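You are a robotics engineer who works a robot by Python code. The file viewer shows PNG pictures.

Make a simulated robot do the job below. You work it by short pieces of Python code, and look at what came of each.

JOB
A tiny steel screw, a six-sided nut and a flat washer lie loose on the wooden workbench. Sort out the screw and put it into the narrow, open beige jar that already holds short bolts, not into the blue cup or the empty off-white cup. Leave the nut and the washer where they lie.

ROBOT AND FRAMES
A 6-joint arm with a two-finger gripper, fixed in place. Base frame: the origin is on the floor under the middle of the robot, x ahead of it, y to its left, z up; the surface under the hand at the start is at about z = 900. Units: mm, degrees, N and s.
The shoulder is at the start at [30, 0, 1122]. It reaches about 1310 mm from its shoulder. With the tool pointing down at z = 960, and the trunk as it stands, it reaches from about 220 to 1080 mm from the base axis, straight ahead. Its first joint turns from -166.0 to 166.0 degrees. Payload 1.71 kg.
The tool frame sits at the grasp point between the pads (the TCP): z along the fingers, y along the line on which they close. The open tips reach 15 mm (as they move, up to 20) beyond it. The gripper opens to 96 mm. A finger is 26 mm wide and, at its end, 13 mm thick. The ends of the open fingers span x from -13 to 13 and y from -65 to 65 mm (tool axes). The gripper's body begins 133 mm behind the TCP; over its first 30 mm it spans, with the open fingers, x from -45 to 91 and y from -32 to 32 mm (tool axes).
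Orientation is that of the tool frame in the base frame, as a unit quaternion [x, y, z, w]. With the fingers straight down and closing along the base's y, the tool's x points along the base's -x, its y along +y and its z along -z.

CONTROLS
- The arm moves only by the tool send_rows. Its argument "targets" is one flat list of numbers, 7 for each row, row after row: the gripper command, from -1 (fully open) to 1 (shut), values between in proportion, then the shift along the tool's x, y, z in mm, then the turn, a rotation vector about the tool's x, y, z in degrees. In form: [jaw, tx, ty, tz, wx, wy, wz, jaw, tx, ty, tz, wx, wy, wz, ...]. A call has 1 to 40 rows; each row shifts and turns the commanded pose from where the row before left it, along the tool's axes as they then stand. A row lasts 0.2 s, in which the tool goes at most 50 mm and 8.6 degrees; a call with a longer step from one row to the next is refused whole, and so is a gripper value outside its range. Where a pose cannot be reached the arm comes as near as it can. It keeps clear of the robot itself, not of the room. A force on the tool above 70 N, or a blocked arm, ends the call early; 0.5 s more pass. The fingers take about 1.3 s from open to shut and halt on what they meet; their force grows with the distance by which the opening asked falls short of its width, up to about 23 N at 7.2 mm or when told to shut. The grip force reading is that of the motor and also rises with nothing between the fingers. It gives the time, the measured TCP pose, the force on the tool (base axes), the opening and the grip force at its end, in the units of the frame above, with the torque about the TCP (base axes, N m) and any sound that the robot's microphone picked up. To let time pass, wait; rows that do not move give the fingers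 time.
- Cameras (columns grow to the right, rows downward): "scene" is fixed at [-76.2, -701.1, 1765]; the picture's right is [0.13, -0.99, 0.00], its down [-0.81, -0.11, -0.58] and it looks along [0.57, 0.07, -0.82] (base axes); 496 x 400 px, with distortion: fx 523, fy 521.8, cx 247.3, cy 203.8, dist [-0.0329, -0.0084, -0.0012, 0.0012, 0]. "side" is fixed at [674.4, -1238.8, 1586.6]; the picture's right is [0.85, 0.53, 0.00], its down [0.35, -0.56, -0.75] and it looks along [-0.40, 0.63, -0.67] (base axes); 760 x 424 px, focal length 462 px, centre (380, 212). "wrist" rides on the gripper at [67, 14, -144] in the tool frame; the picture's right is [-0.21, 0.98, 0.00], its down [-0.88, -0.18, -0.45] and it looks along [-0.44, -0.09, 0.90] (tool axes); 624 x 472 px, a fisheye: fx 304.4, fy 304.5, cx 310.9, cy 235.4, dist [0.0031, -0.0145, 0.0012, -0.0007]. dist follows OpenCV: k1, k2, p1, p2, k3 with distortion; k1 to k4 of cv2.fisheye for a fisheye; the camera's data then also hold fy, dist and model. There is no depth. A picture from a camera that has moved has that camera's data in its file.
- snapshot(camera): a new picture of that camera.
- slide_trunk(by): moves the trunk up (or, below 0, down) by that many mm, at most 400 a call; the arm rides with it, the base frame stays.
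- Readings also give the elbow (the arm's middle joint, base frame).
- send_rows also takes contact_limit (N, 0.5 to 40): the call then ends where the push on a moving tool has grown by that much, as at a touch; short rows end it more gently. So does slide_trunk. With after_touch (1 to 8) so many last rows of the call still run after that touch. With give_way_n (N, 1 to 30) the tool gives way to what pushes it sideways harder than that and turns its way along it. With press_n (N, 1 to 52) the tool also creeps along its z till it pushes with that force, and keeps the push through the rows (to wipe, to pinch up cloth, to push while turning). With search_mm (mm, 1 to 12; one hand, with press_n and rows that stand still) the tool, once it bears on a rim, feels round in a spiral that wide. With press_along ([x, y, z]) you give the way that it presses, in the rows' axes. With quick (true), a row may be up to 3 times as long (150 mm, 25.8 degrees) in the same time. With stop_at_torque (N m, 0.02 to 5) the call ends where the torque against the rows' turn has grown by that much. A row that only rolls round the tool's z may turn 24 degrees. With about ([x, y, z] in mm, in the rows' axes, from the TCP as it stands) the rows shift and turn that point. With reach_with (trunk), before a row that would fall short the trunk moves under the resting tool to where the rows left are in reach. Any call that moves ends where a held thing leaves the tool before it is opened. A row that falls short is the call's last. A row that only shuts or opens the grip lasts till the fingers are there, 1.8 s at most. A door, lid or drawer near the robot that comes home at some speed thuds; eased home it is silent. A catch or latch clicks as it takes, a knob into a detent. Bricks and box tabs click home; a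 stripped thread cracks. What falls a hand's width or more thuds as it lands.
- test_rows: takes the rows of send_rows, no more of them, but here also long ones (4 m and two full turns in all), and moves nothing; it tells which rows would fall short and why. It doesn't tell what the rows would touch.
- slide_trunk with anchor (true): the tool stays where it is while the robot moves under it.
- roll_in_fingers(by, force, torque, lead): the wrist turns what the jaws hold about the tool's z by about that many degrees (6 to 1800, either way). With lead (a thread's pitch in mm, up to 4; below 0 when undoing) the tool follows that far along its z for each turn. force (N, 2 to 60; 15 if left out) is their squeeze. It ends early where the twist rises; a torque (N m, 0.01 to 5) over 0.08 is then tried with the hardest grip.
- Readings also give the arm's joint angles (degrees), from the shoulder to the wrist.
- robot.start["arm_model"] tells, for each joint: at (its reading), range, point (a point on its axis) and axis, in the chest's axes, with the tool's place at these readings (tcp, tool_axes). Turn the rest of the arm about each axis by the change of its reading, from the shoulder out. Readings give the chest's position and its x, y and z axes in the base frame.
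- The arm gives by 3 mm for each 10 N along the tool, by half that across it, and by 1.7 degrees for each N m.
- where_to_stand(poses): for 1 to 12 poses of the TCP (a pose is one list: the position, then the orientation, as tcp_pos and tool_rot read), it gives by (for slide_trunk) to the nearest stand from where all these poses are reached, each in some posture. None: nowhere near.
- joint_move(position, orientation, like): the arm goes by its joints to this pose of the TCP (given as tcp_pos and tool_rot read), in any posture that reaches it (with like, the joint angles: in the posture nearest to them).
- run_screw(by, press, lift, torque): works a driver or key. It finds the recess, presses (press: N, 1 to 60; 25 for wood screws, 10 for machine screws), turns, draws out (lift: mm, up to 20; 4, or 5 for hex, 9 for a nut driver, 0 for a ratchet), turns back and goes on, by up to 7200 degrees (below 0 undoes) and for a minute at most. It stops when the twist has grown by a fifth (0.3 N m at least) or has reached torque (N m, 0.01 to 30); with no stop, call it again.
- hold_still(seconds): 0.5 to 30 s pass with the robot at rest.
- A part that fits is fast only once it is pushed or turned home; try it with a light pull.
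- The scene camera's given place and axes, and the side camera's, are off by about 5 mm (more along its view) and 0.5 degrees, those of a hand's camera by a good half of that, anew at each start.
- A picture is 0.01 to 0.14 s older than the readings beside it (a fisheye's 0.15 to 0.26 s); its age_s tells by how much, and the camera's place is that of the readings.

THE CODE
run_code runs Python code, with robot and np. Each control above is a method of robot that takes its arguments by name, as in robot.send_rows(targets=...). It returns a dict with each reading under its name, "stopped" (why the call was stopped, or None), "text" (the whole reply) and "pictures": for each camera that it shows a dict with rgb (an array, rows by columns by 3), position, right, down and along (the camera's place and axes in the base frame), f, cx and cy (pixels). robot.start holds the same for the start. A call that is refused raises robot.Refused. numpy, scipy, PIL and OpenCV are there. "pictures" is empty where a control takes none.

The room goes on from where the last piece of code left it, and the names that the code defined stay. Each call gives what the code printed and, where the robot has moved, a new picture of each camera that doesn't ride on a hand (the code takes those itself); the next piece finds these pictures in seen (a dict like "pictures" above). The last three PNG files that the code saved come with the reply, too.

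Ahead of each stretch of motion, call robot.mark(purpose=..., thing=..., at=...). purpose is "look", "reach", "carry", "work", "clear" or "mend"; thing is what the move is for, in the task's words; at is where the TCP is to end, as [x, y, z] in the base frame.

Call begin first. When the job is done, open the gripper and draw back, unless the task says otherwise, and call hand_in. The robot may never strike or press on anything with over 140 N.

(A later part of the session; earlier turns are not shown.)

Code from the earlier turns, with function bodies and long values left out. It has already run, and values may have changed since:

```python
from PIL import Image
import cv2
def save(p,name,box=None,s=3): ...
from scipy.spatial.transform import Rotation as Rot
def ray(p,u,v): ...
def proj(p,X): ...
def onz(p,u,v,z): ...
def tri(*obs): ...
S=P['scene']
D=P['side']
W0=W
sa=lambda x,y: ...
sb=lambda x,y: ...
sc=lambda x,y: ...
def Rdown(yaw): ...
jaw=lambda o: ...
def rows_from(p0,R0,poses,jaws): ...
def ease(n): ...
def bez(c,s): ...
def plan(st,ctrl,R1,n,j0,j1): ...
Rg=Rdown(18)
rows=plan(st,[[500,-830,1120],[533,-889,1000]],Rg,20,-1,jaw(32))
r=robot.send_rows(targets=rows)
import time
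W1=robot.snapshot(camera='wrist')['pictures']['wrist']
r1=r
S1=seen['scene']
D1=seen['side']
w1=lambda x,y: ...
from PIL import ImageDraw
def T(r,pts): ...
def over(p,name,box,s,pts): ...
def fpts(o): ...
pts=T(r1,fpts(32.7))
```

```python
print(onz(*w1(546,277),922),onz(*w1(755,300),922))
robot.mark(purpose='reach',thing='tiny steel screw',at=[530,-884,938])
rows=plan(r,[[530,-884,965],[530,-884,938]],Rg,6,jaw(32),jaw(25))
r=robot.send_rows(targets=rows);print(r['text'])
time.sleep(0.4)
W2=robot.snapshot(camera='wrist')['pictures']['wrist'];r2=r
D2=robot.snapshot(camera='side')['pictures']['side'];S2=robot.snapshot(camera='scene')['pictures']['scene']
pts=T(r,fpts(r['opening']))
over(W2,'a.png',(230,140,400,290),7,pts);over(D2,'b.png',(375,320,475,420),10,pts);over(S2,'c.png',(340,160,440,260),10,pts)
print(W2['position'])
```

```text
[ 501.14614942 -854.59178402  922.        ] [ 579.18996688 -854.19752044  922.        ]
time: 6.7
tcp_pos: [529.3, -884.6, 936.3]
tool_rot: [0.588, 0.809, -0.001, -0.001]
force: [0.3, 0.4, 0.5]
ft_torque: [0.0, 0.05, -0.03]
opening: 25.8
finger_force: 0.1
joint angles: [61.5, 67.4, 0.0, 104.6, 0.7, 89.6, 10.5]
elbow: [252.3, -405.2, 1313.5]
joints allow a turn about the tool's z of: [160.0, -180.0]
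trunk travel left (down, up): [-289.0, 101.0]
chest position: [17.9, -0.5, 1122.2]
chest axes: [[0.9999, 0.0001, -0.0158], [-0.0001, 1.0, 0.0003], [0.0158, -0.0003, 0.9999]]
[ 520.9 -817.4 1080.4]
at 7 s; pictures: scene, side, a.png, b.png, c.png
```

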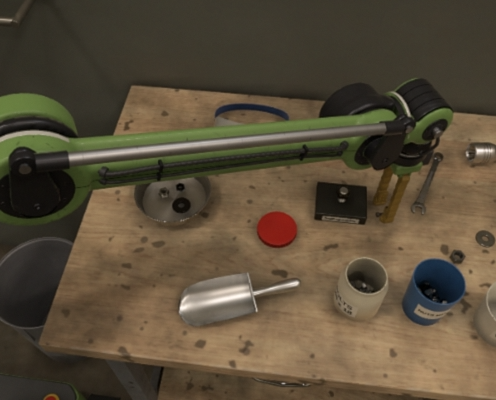

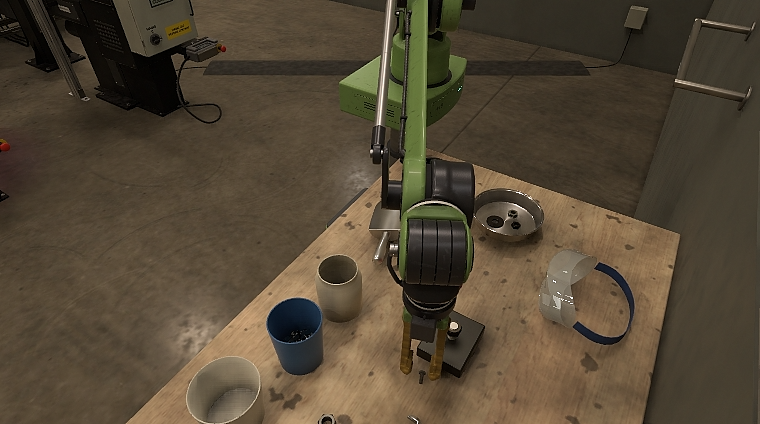

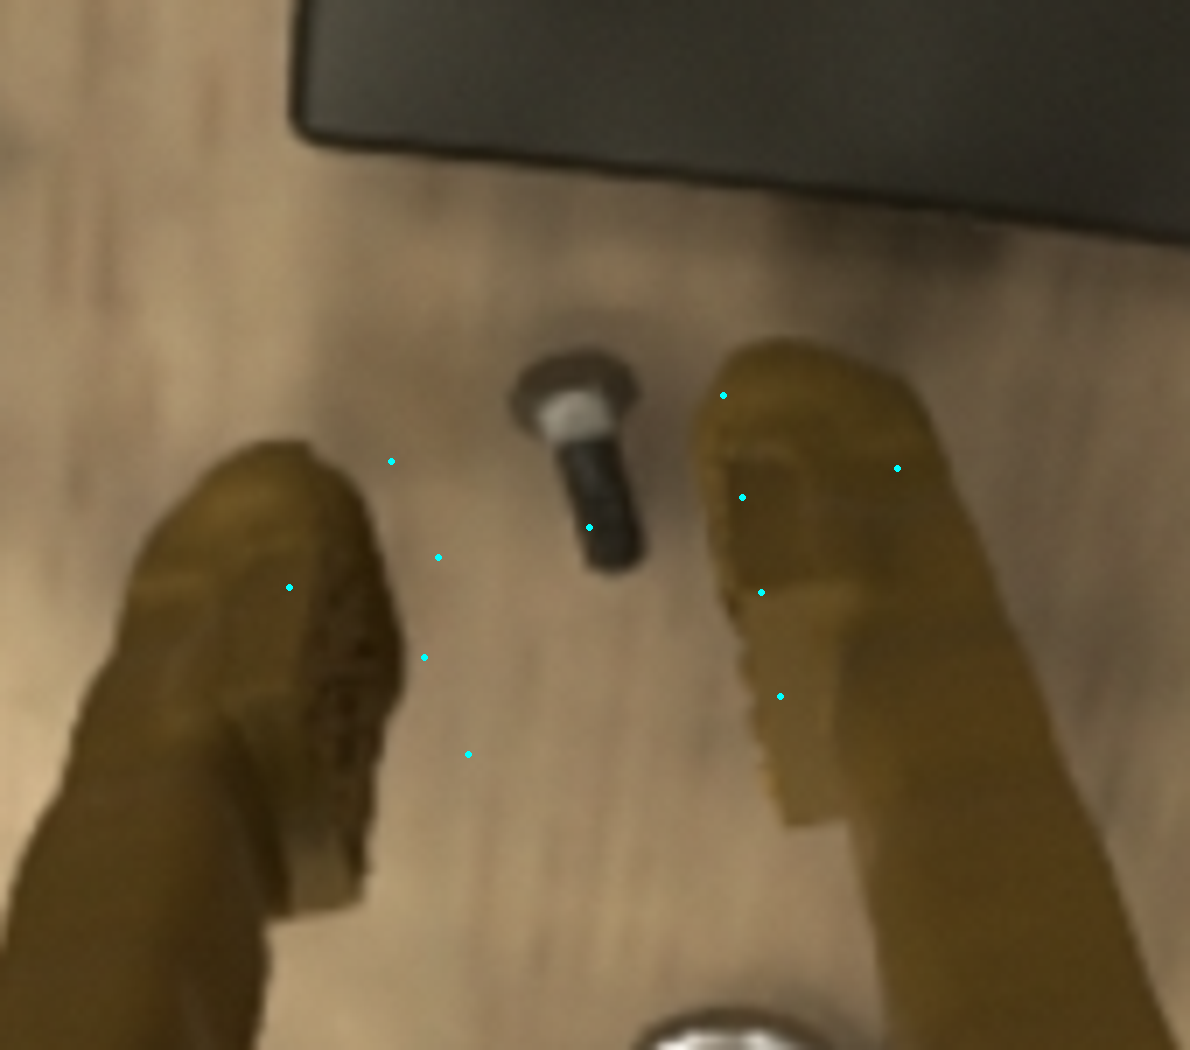

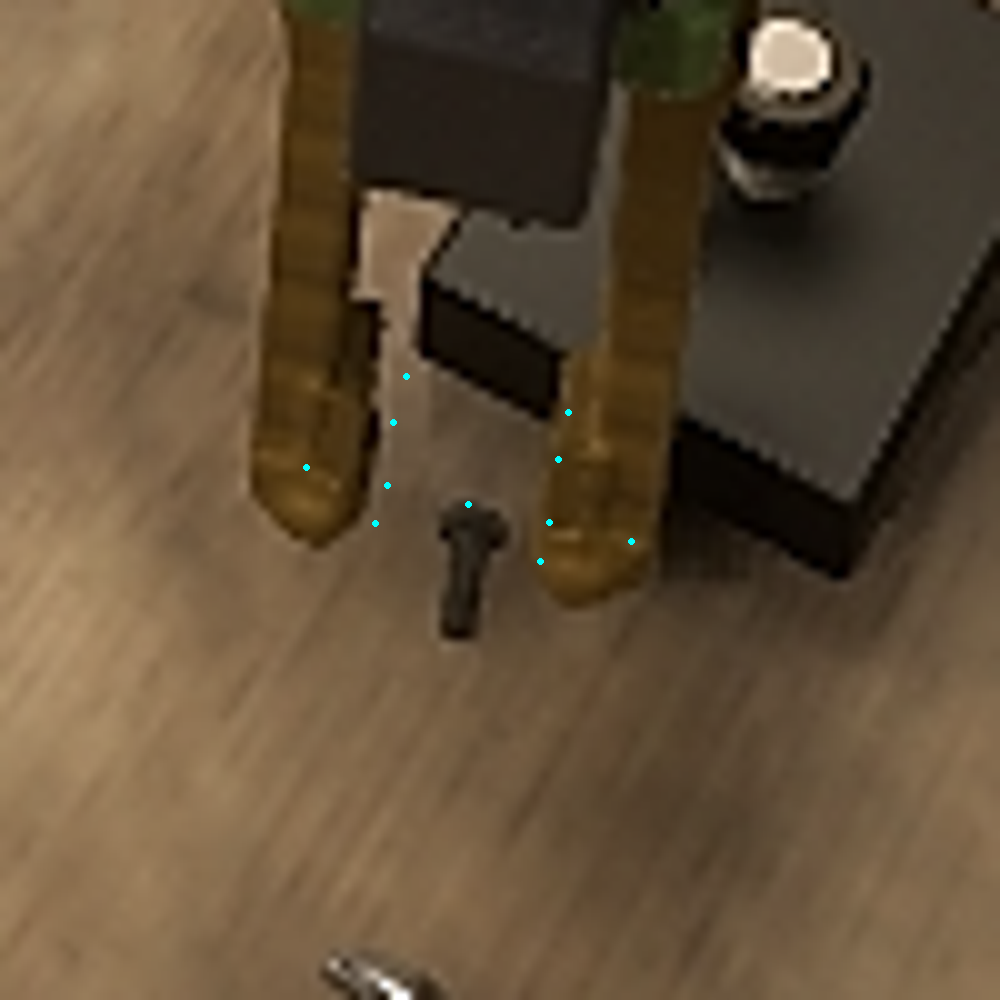

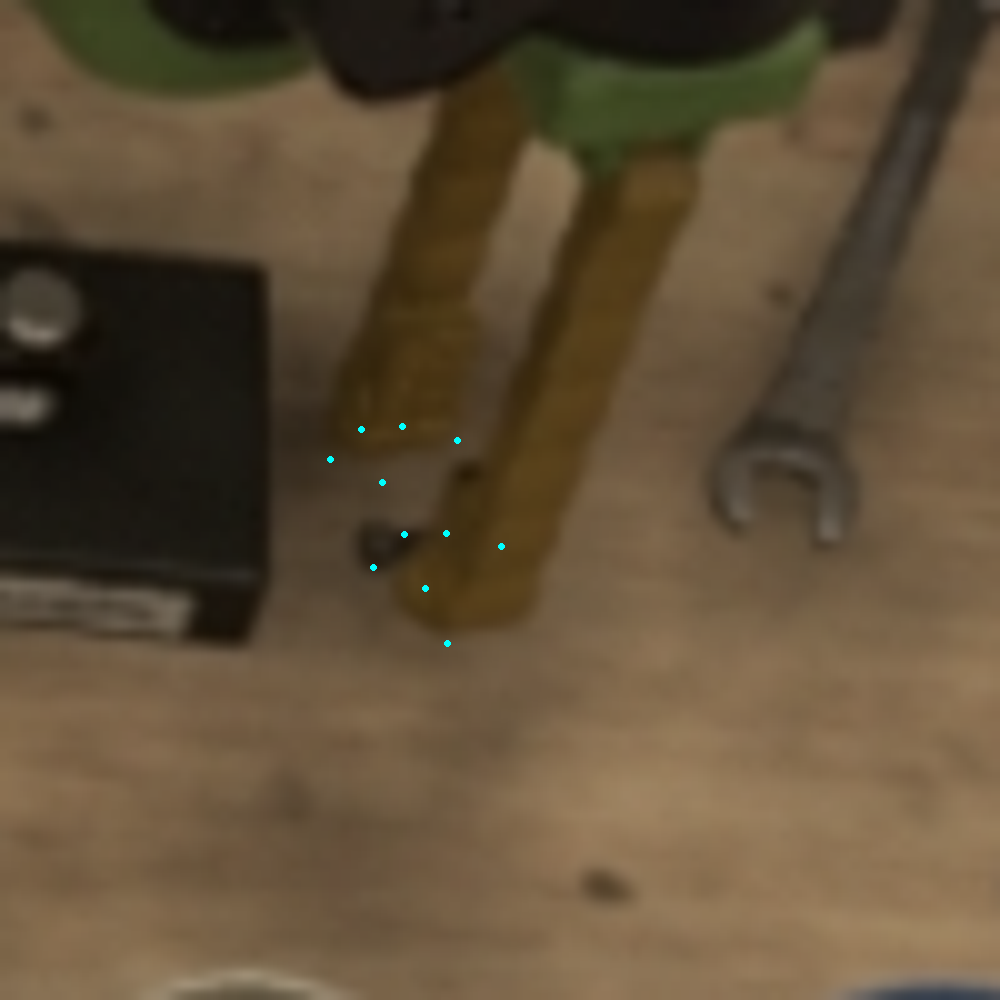

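```python
wc=lambda W,x,y:(W,230+x/7-.5,140+y/7-.5)
def intool(r,X): return Rot.from_quat(r['tool_rot']).inv().apply(np.array(X)-r['tcp_pos']).round(1)
for z in (903,905,908):
    h=onz(*wc(W2,575,395),z);t=onz(*wc(W2,615,558),z-2)
    print(z,h.round(1),t.round(1),intool(r,h),intool(r,t))
print(tri(wc(W2,575,395),wc(W1,513,203)))
# finger outline mid points
for z in (924,928):
    print(intool(r,onz(*wc(W2,300,442),z)),intool(r,onz(*wc(W2,760,342),z)),intool(r,onz(*wc(W2,365,520),z-6)),intool(r,onz(*wc(W2,697,440),z-6)))
# jar rim from wrist picture 1
rim=[(62,175),(92,205),(108,280),(98,335),(62,365),(25,335),(8,270),(22,210)]
from scipy.optimize import least_squares
def fitc(obs):
    def f(x): return [np.linalg.norm(onz(*o,x[2])[:2]-x[:2])-x[3] for o in obs]
    s=least_squares(f,[341,-842,1000,32]);return s.x.round(1),np.abs(s.fun).max().round(1)
oS=[sa(*q) for q in [(340,588),(420,612),(458,690),(430,750),(365,771),(285,745),(248,672),(275,610)]]
oD=[sb(*q) for q in [(395,59),(450,75),(471,115),(450,158),(388,179),(330,160),(311,120),(335,77)]]
oW=[w1(*q) for q in rim]
print(fitc(oS+oD),fitc(oS+oD+oW),fitc(oD+oW))
```

```text
903 [ 527.3 -878.1  903. ] [ 532.7 -894.1  901. ] [ 6.8  0.2 33.3] [-10.1   0.4  35.3]
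905 [ 527.2 -877.4  905. ] [ 532.6 -893.2  903. ] [ 7.5  0.3 31.3] [-9.2  0.5 33.3]
908 [ 527.1 -876.4  908. ] [ 532.4 -891.9  906. ] [ 8.5  0.5 28.3] [-7.9  0.7 30.3]
(array([ 526.7, -883.4,  888.9]), [1.2, 1.2])
[ 14.6 -20.3  12.4] [15.2 16.5 12.3] [  4.8 -18.   18.4] [ 6.1 10.1 18.3]
[ 16.  -19.4   8.4] [16.6 16.4  8.3] [  6.3 -17.2  14.4] [ 7.6 10.2 14.3]
(array([ 341.6, -842. , 1002.4,   33.7]), np.float64(1.4)) (array([ 340.7, -841. , 1003.5,   33.2]), np.float64(3.9)) (array([ 339.7, -840.4, 1002.6,   32.9]), np.float64(3.2))
at 7 s; pictures: none, as the robot has not moved
```

```python
j=jaw(25)
robot.mark(purpose='reach',thing='tiny steel screw',at=[531,-882,920])
rows=[j,1.2,1.3,4,0,0,0]*2+[j,0,0,3,0,0,0]+[j,0,0,1.0,0,0,0]*11
r=robot.send_rows(targets=rows,contact_limit=3);print(r['text'])
time.sleep(0.4)
def look(r):
    global Wn,Dn,Sn
    Wn=robot.snapshot(camera='wrist')['pictures']['wrist']
    Dn=robot.snapshot(camera='side')['pictures']['side'];Sn=robot.snapshot(camera='scene')['pictures']['scene']
    save(Wn,'a.png',(230,140,400,290),6)
    for p,n in((Dn,'b.png'),(Sn,'c.png')):
        u,v=proj(p,T(r,[0,0,10]))[0].astype(int); save(p,n,(u-50,v-50,u+50,v+50),8)
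look(r)
```

```text
time: 9.7
tcp_pos: [531.3, -880.3, 920.0]
tool_rot: [0.588, 0.809, -0.001, -0.001]
force: [1.0, 0.6, 0.2]
ft_torque: [-0.03, 0.0, -0.01]
opening: 25.8
finger_force: 0.0
joint angles: [61.3, 68.0, 0.0, 106.2, 0.7, 89.7, 10.7]
elbow: [250.7, -402.6, 1311.1]
joints allow a turn about the tool's z of: [160.0, -180.0]
trunk travel left (down, up): [-289.0, 101.0]
chest position: [17.7, -0.3, 1122.2]
chest axes: [[0.9999, 0.0, -0.0157], [0.0, 1.0, 0.0001], [0.0157, -0.0001, 0.9999]]
stopped in row 12: the force on the tool changed by as much as was asked; the commanded pose now lies on the row's line, as far along as the tool got
at 10 s; pictures: scene, side, a.png, b.png, c.png
```

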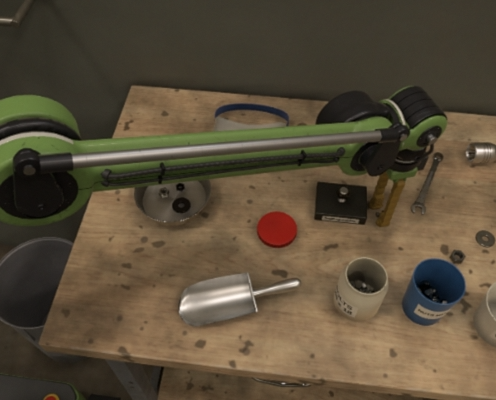

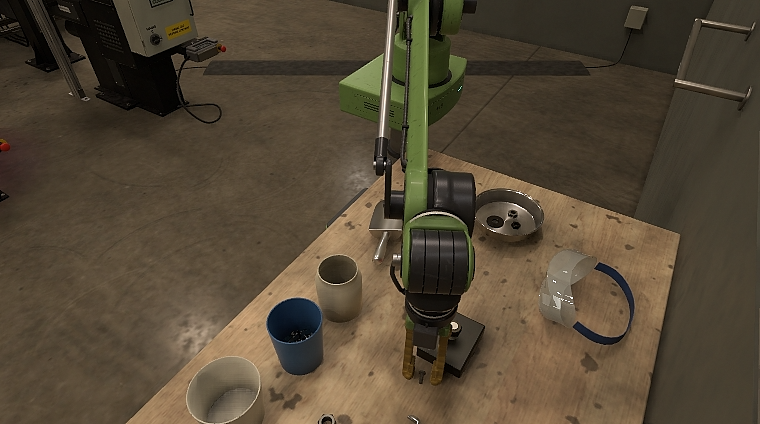

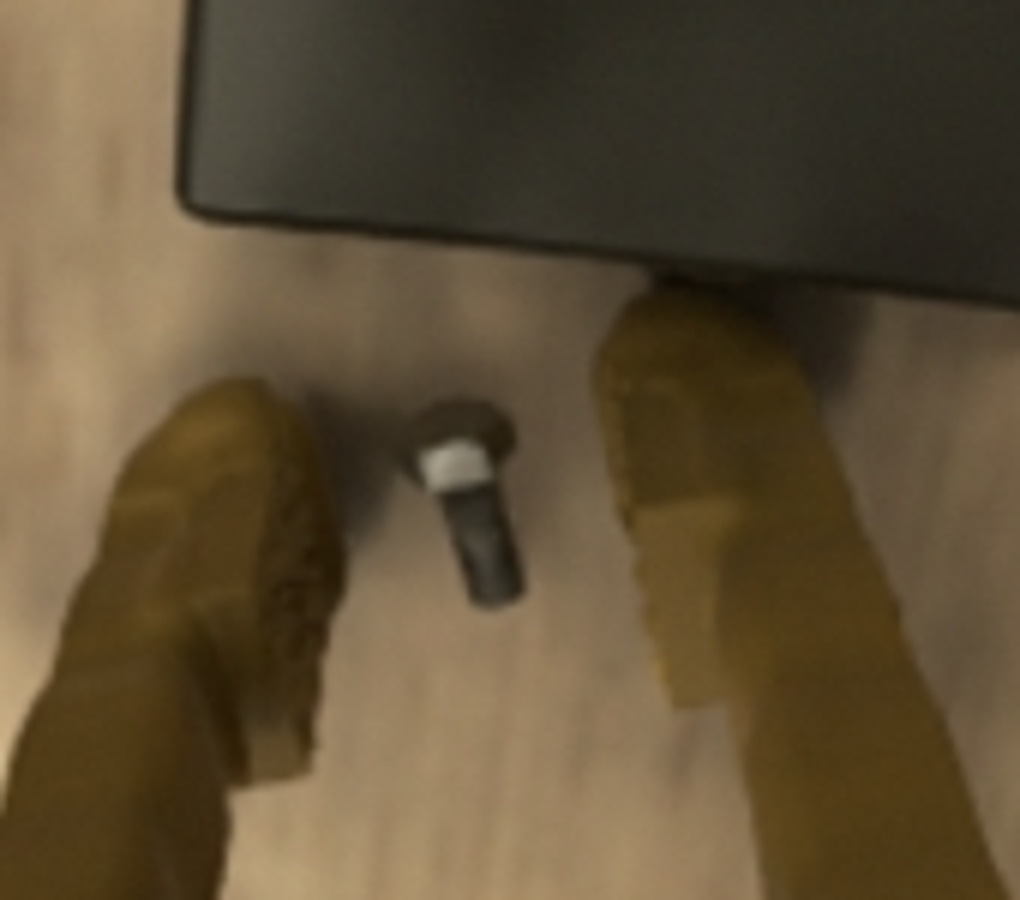

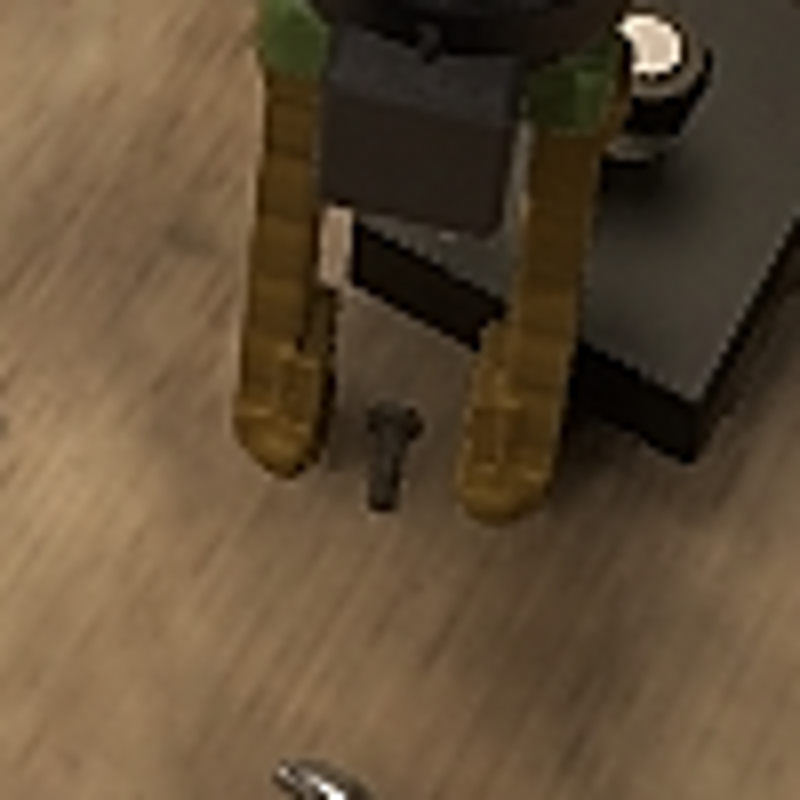

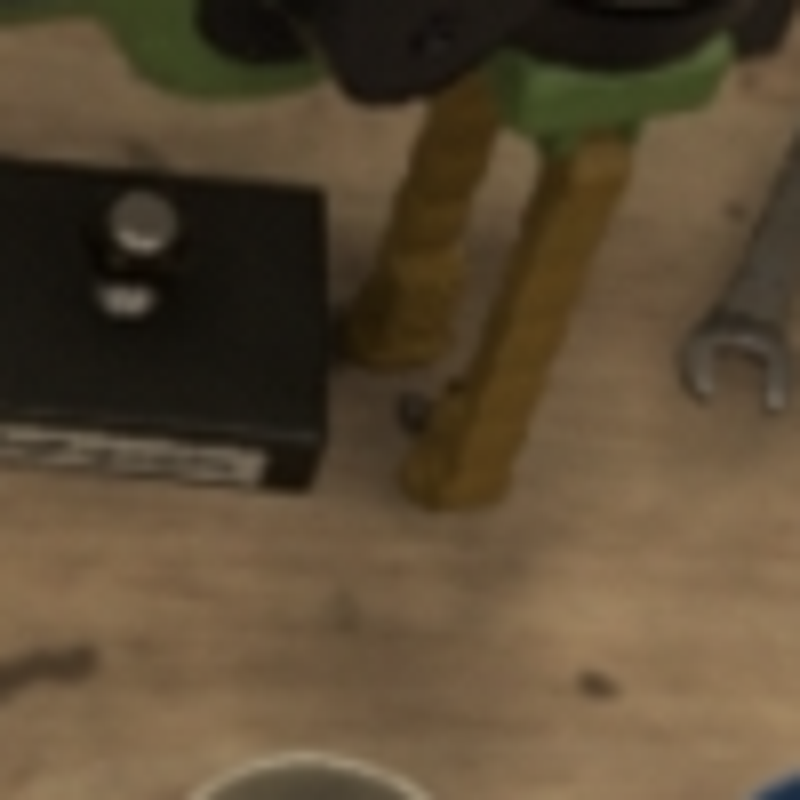

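```python
robot.mark(purpose='reach',thing='tiny steel screw',at=[531,-880.5,920.4])
rows=[jaw(19),0,0,-0.4,0,0,0, jaw(13),0,0,0,0,0,0, 1,0,0,0,0,0,0, 1,0,0,0,0,0,0]
r=robot.send_rows(targets=rows);print(r['text'])
time.sleep(0.3);look(r)
```

```text
time: 11.2
tcp_pos: [531.0, -880.8, 920.3]
tool_rot: [0.588, 0.809, 0.001, 0.001]
force: [-0.1, 1.3, 0.0]
mean force: [0.3, -0.04, -0.29]
ft_torque: [0.03, -0.01, -0.02]
opening: 9.9
finger_force: 22.6
joint angles: [61.4, 67.9, 0.0, 106.2, 1.0, 89.6, 10.6]
elbow: [251.9, -406.2, 1314.3]
joints allow a turn about the tool's z of: [160.0, -180.0]
trunk travel left (down, up): [-289.0, 101.0]
chest position: [17.7, -0.4, 1122.2]
chest axes: [[0.9999, 0.0, -0.0157], [0.0, 1.0, 0.0001], [0.0157, -0.0001, 0.9999]]
at 11 s; pictures: scene, side, a.png, b.png, c.png
```

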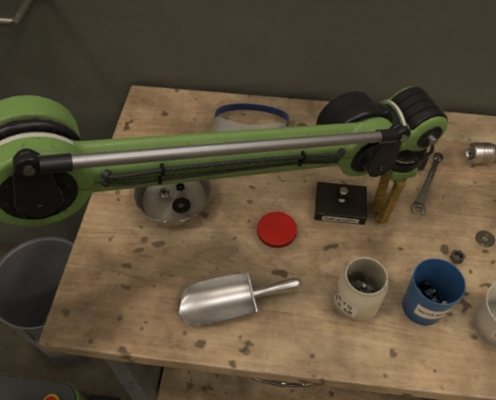

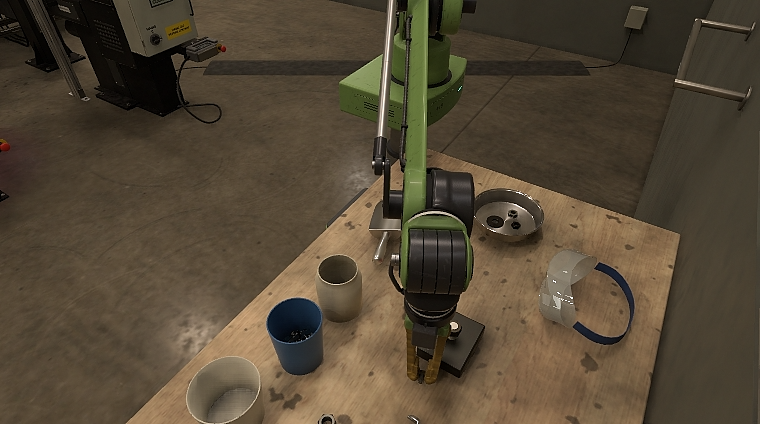

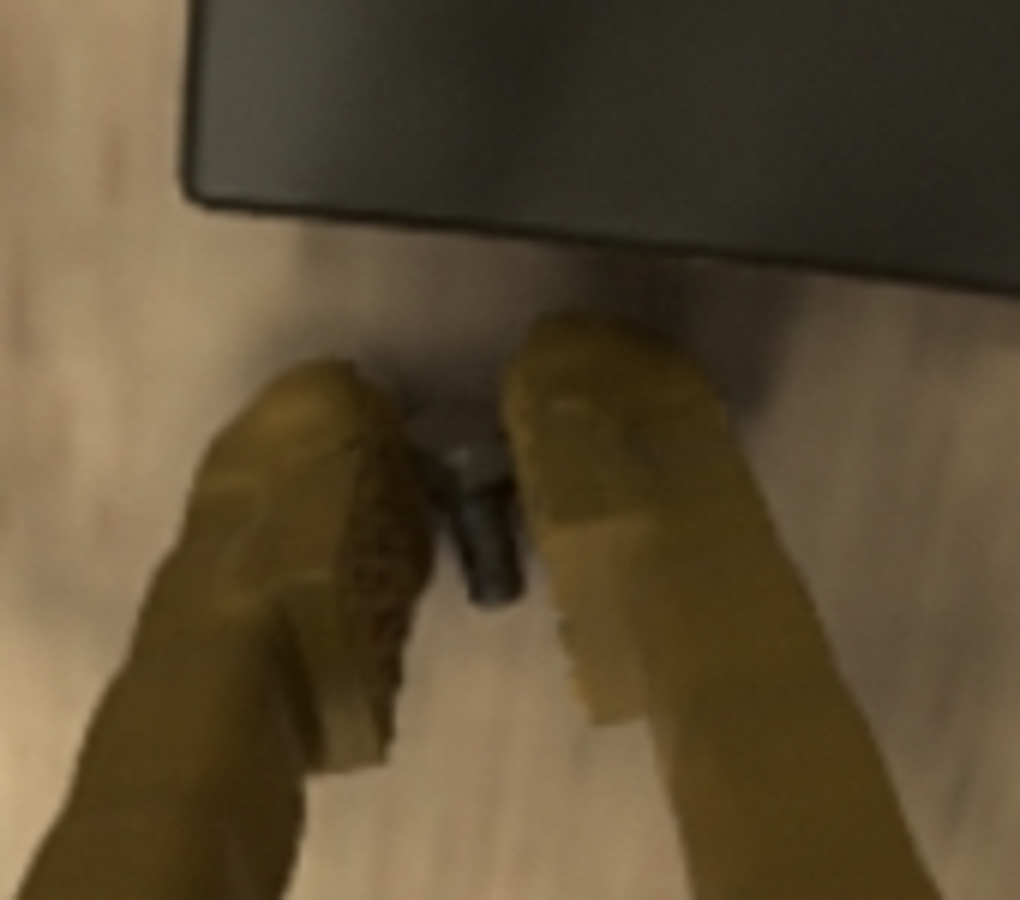

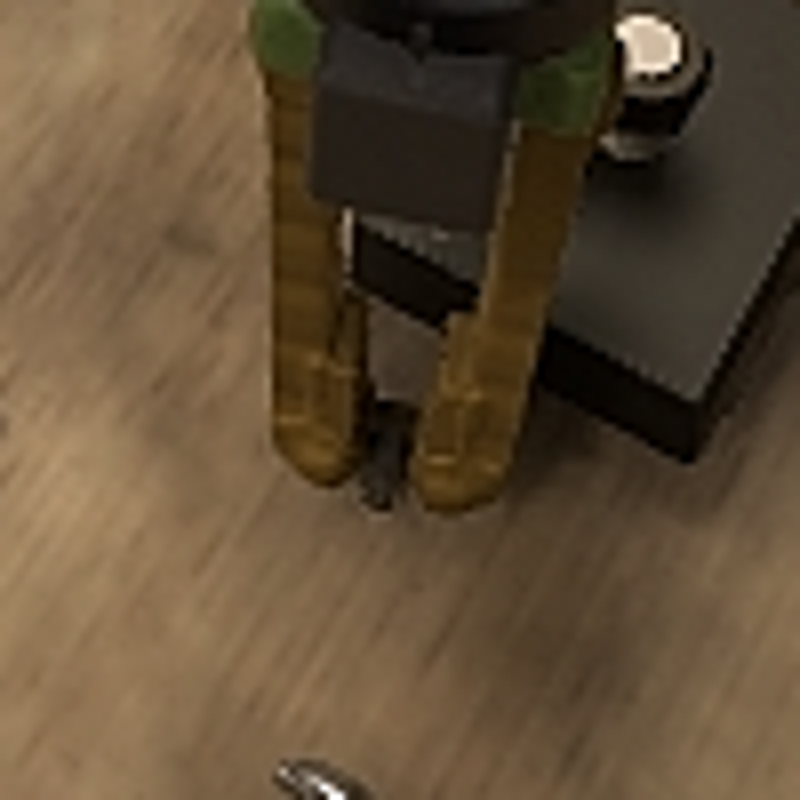

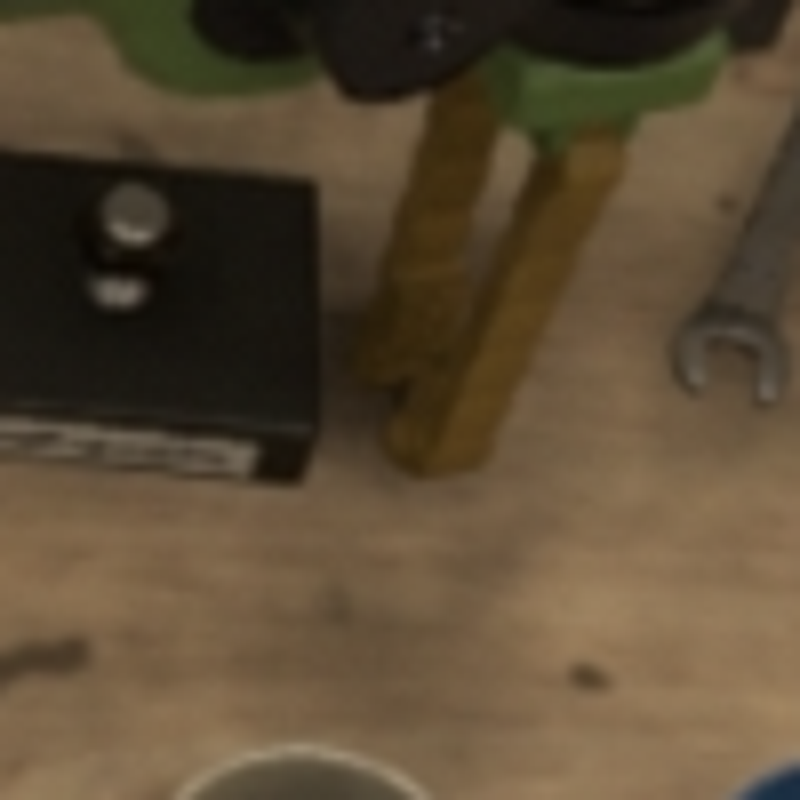

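```python
robot.mark(purpose='carry',thing='tiny steel screw',at=[339,-841,1038])
ctrl=[[531,-883,1030],[490,-875,1075],[339,-841,1085],[339,-841,1038]]
print(np.array([bez([r['tcp_pos']]+ctrl,s) for s in ease(16)]).round())
rows=plan(r,ctrl,Rg,16,1,1)
r=robot.send_rows(targets=rows);print(r['text'])
time.sleep(0.4);look(r);save(Wn,'a.png',(170,80,450,330),4);W3=Wn;r3=r
```

```text
[[ 531. -881.  925.]
 [ 531. -881.  938.]
 [ 529. -881.  958.]
 [ 524. -880.  980.]
 [ 515. -879. 1003.]
 [ 501. -876. 1024.]
 [ 481. -872. 1041.]
 [ 456. -867. 1054.]
 [ 428. -861. 1062.]
 [ 400. -855. 1066.]
 [ 376. -849. 1064.]
 [ 357. -845. 1059.]
 [ 346. -843. 1053.]
 [ 341. -841. 1045.]
 [ 339. -841. 1040.]
 [ 339. -841. 1038.]]
time: 13.7
tcp_pos: [412.3, -858.2, 1063.9]
tool_rot: [0.587, 0.81, -0.002, -0.001]
force: [-0.5, 1.1, 0.5]
ft_torque: [-0.01, -0.01, 0.0]
opening: 0.1
finger_force: 22.2
joint angles: [67.1, 50.5, 0.0, 104.7, 0.6, 89.6, 4.9]
elbow: [179.8, -353.4, 1441.6]
joints allow a turn about the tool's z of: [160.0, -170.0]
trunk travel left (down, up): [-289.0, 101.0]
chest position: [17.3, -0.2, 1122.2]
chest axes: [[0.9999, 0.0, -0.0153], [0.0, 1.0, 0.0], [0.0153, 0.0, 0.9999]]
heard: thud
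stopped in row 10: the held thing left the tool; the commanded pose is now the measured one
at 14 s; pictures: scene, side, b.png, c.png, a.png
```

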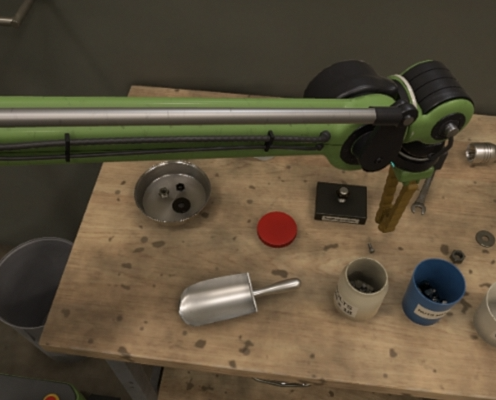

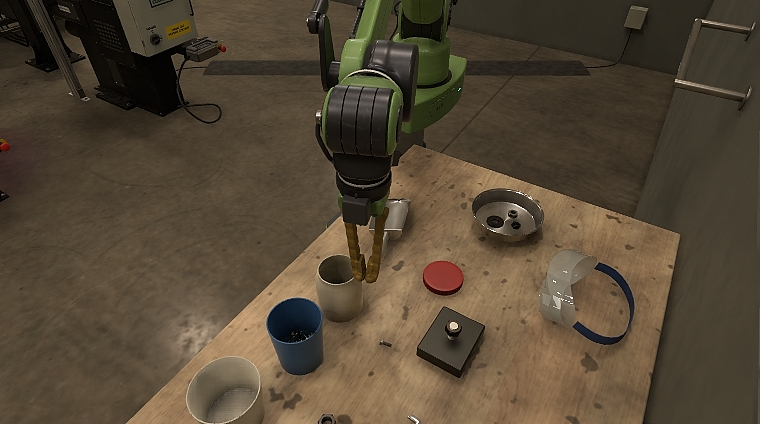

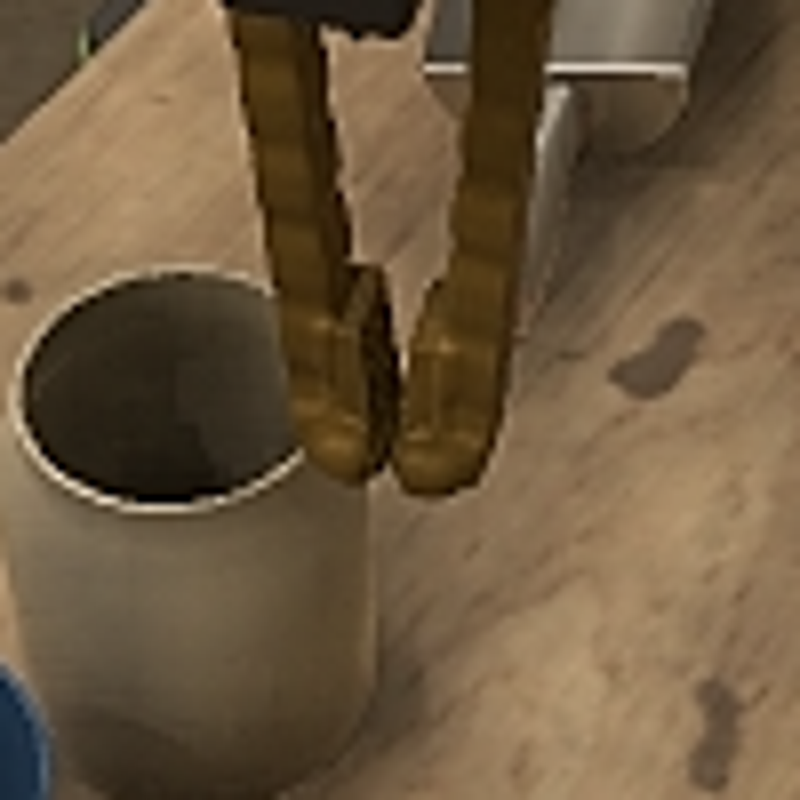

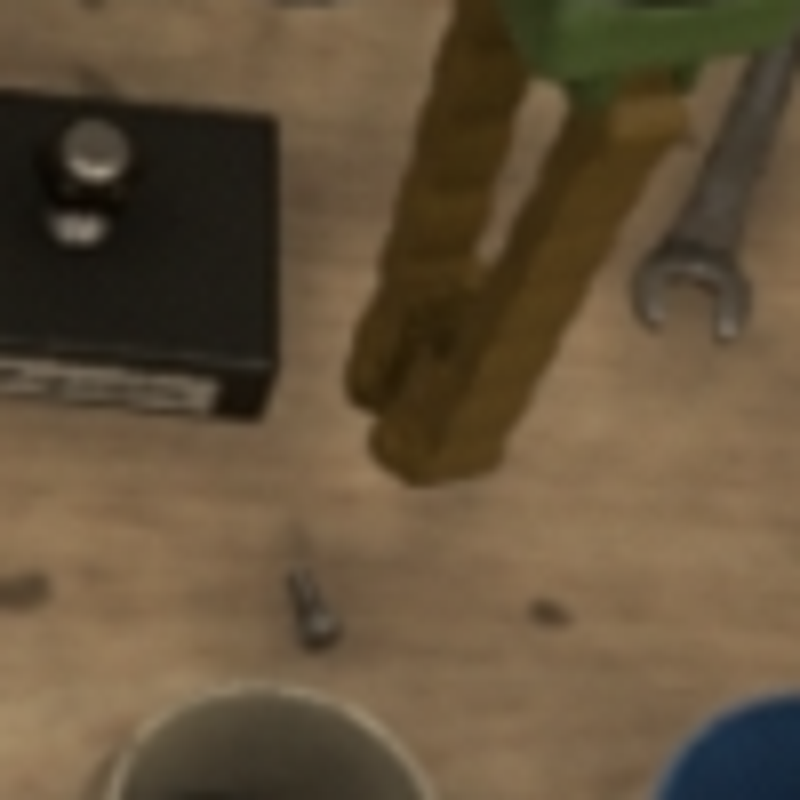

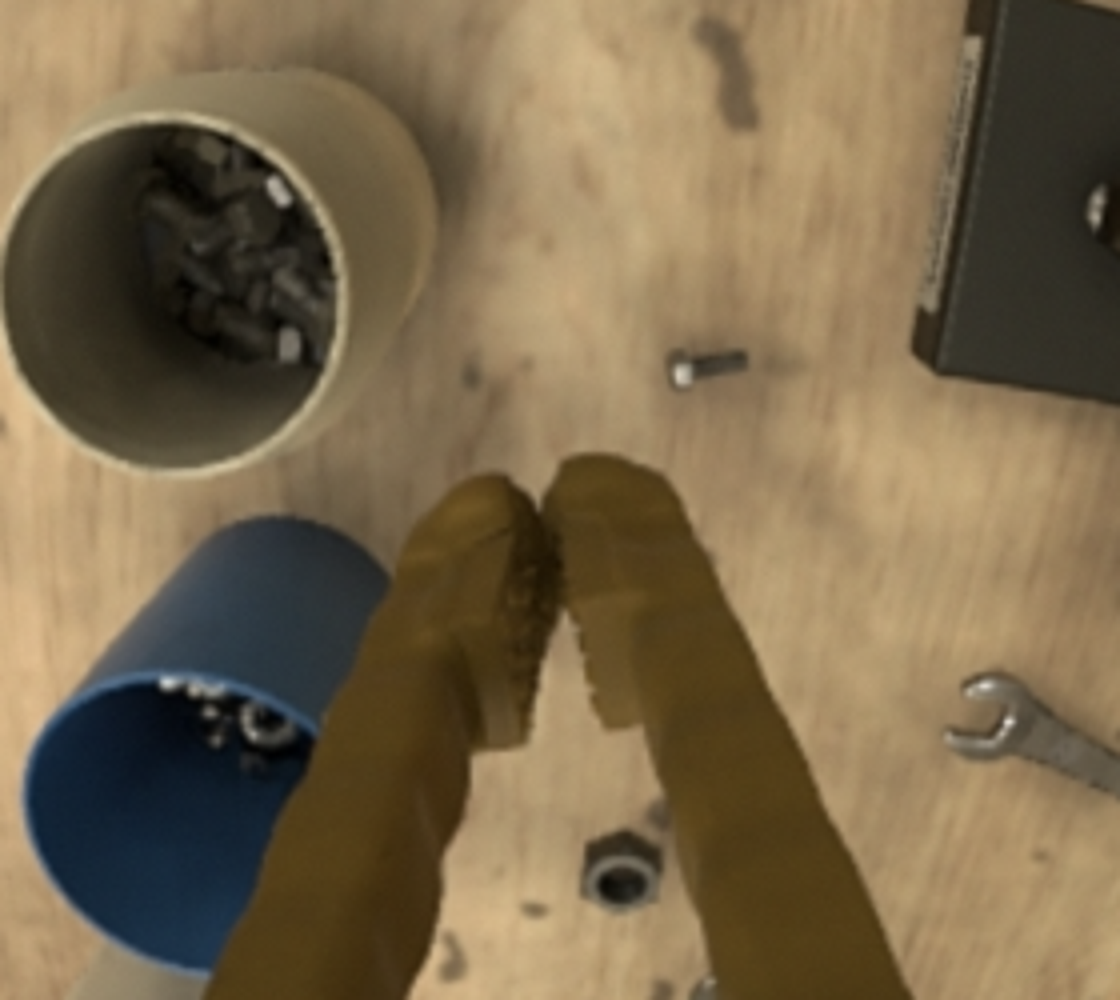

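```python
def avg(cam,n=6):
    ps=[robot.snapshot(camera=cam)['pictures'][cam] for _ in range(n)]
    p=dict(ps[-1]);p['rgb']=np.mean([q['rgb'] for q in ps],0).astype(np.uint8);return p
def enh(p,name,box,s,g=0.6,hi=140):
    a=p['rgb'][box[1]:box[3],box[0]:box[2]].astype(np.float32)
    a=cv2.resize(a,None,fx=s,fy=s,interpolation=cv2.INTER_LANCZOS4)
    a=(np.clip(a/hi,0,1)**g*255).astype(np.uint8);Image.fromarray(a).save(name)
W4=avg('wrist');D4=avg('side');S4=avg('scene')
enh(W4,'a.png',(260,155,370,280),9,0.8,150)
enh(D4,'b.png',(335,230,405,355),9,0.8,170)
enh(W0,'c.png',(170,200,250,300),10,0.8,150)
```

```text
at 14 s; pictures: a.png, b.png, c.png
```

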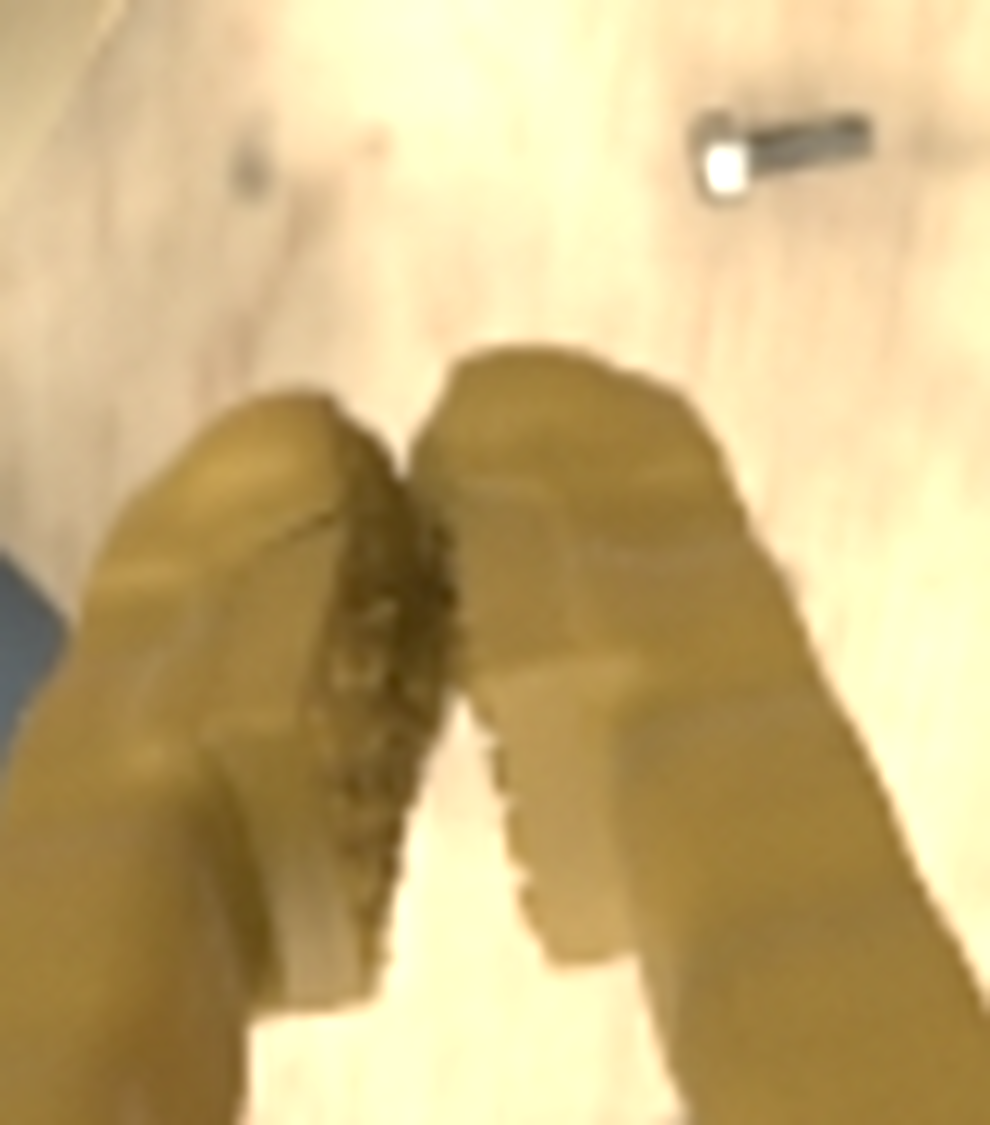

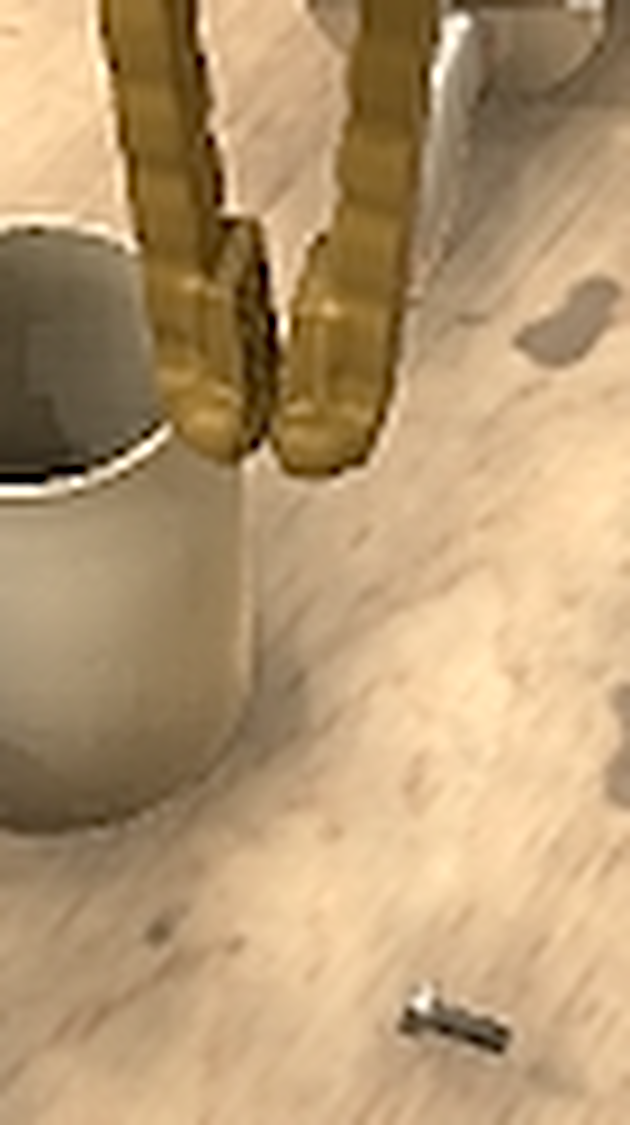

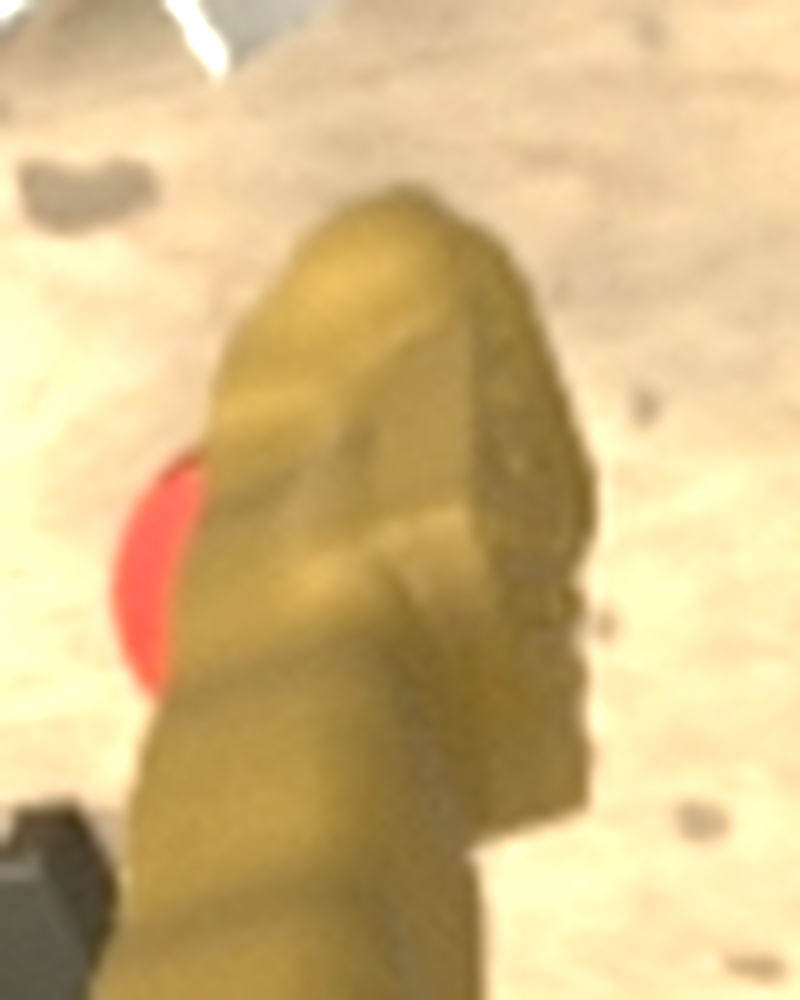

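```python
enh(S,'a.png',(10,140,140,210),9,0.8,170)
enh(D,'b.png',(405,10,465,70),14,0.8,170)
enh(W2,'c.png',(240,180,380,280),8,0.8,130)
```

```text
at 14 s; pictures: a.png, b.png, c.png
```

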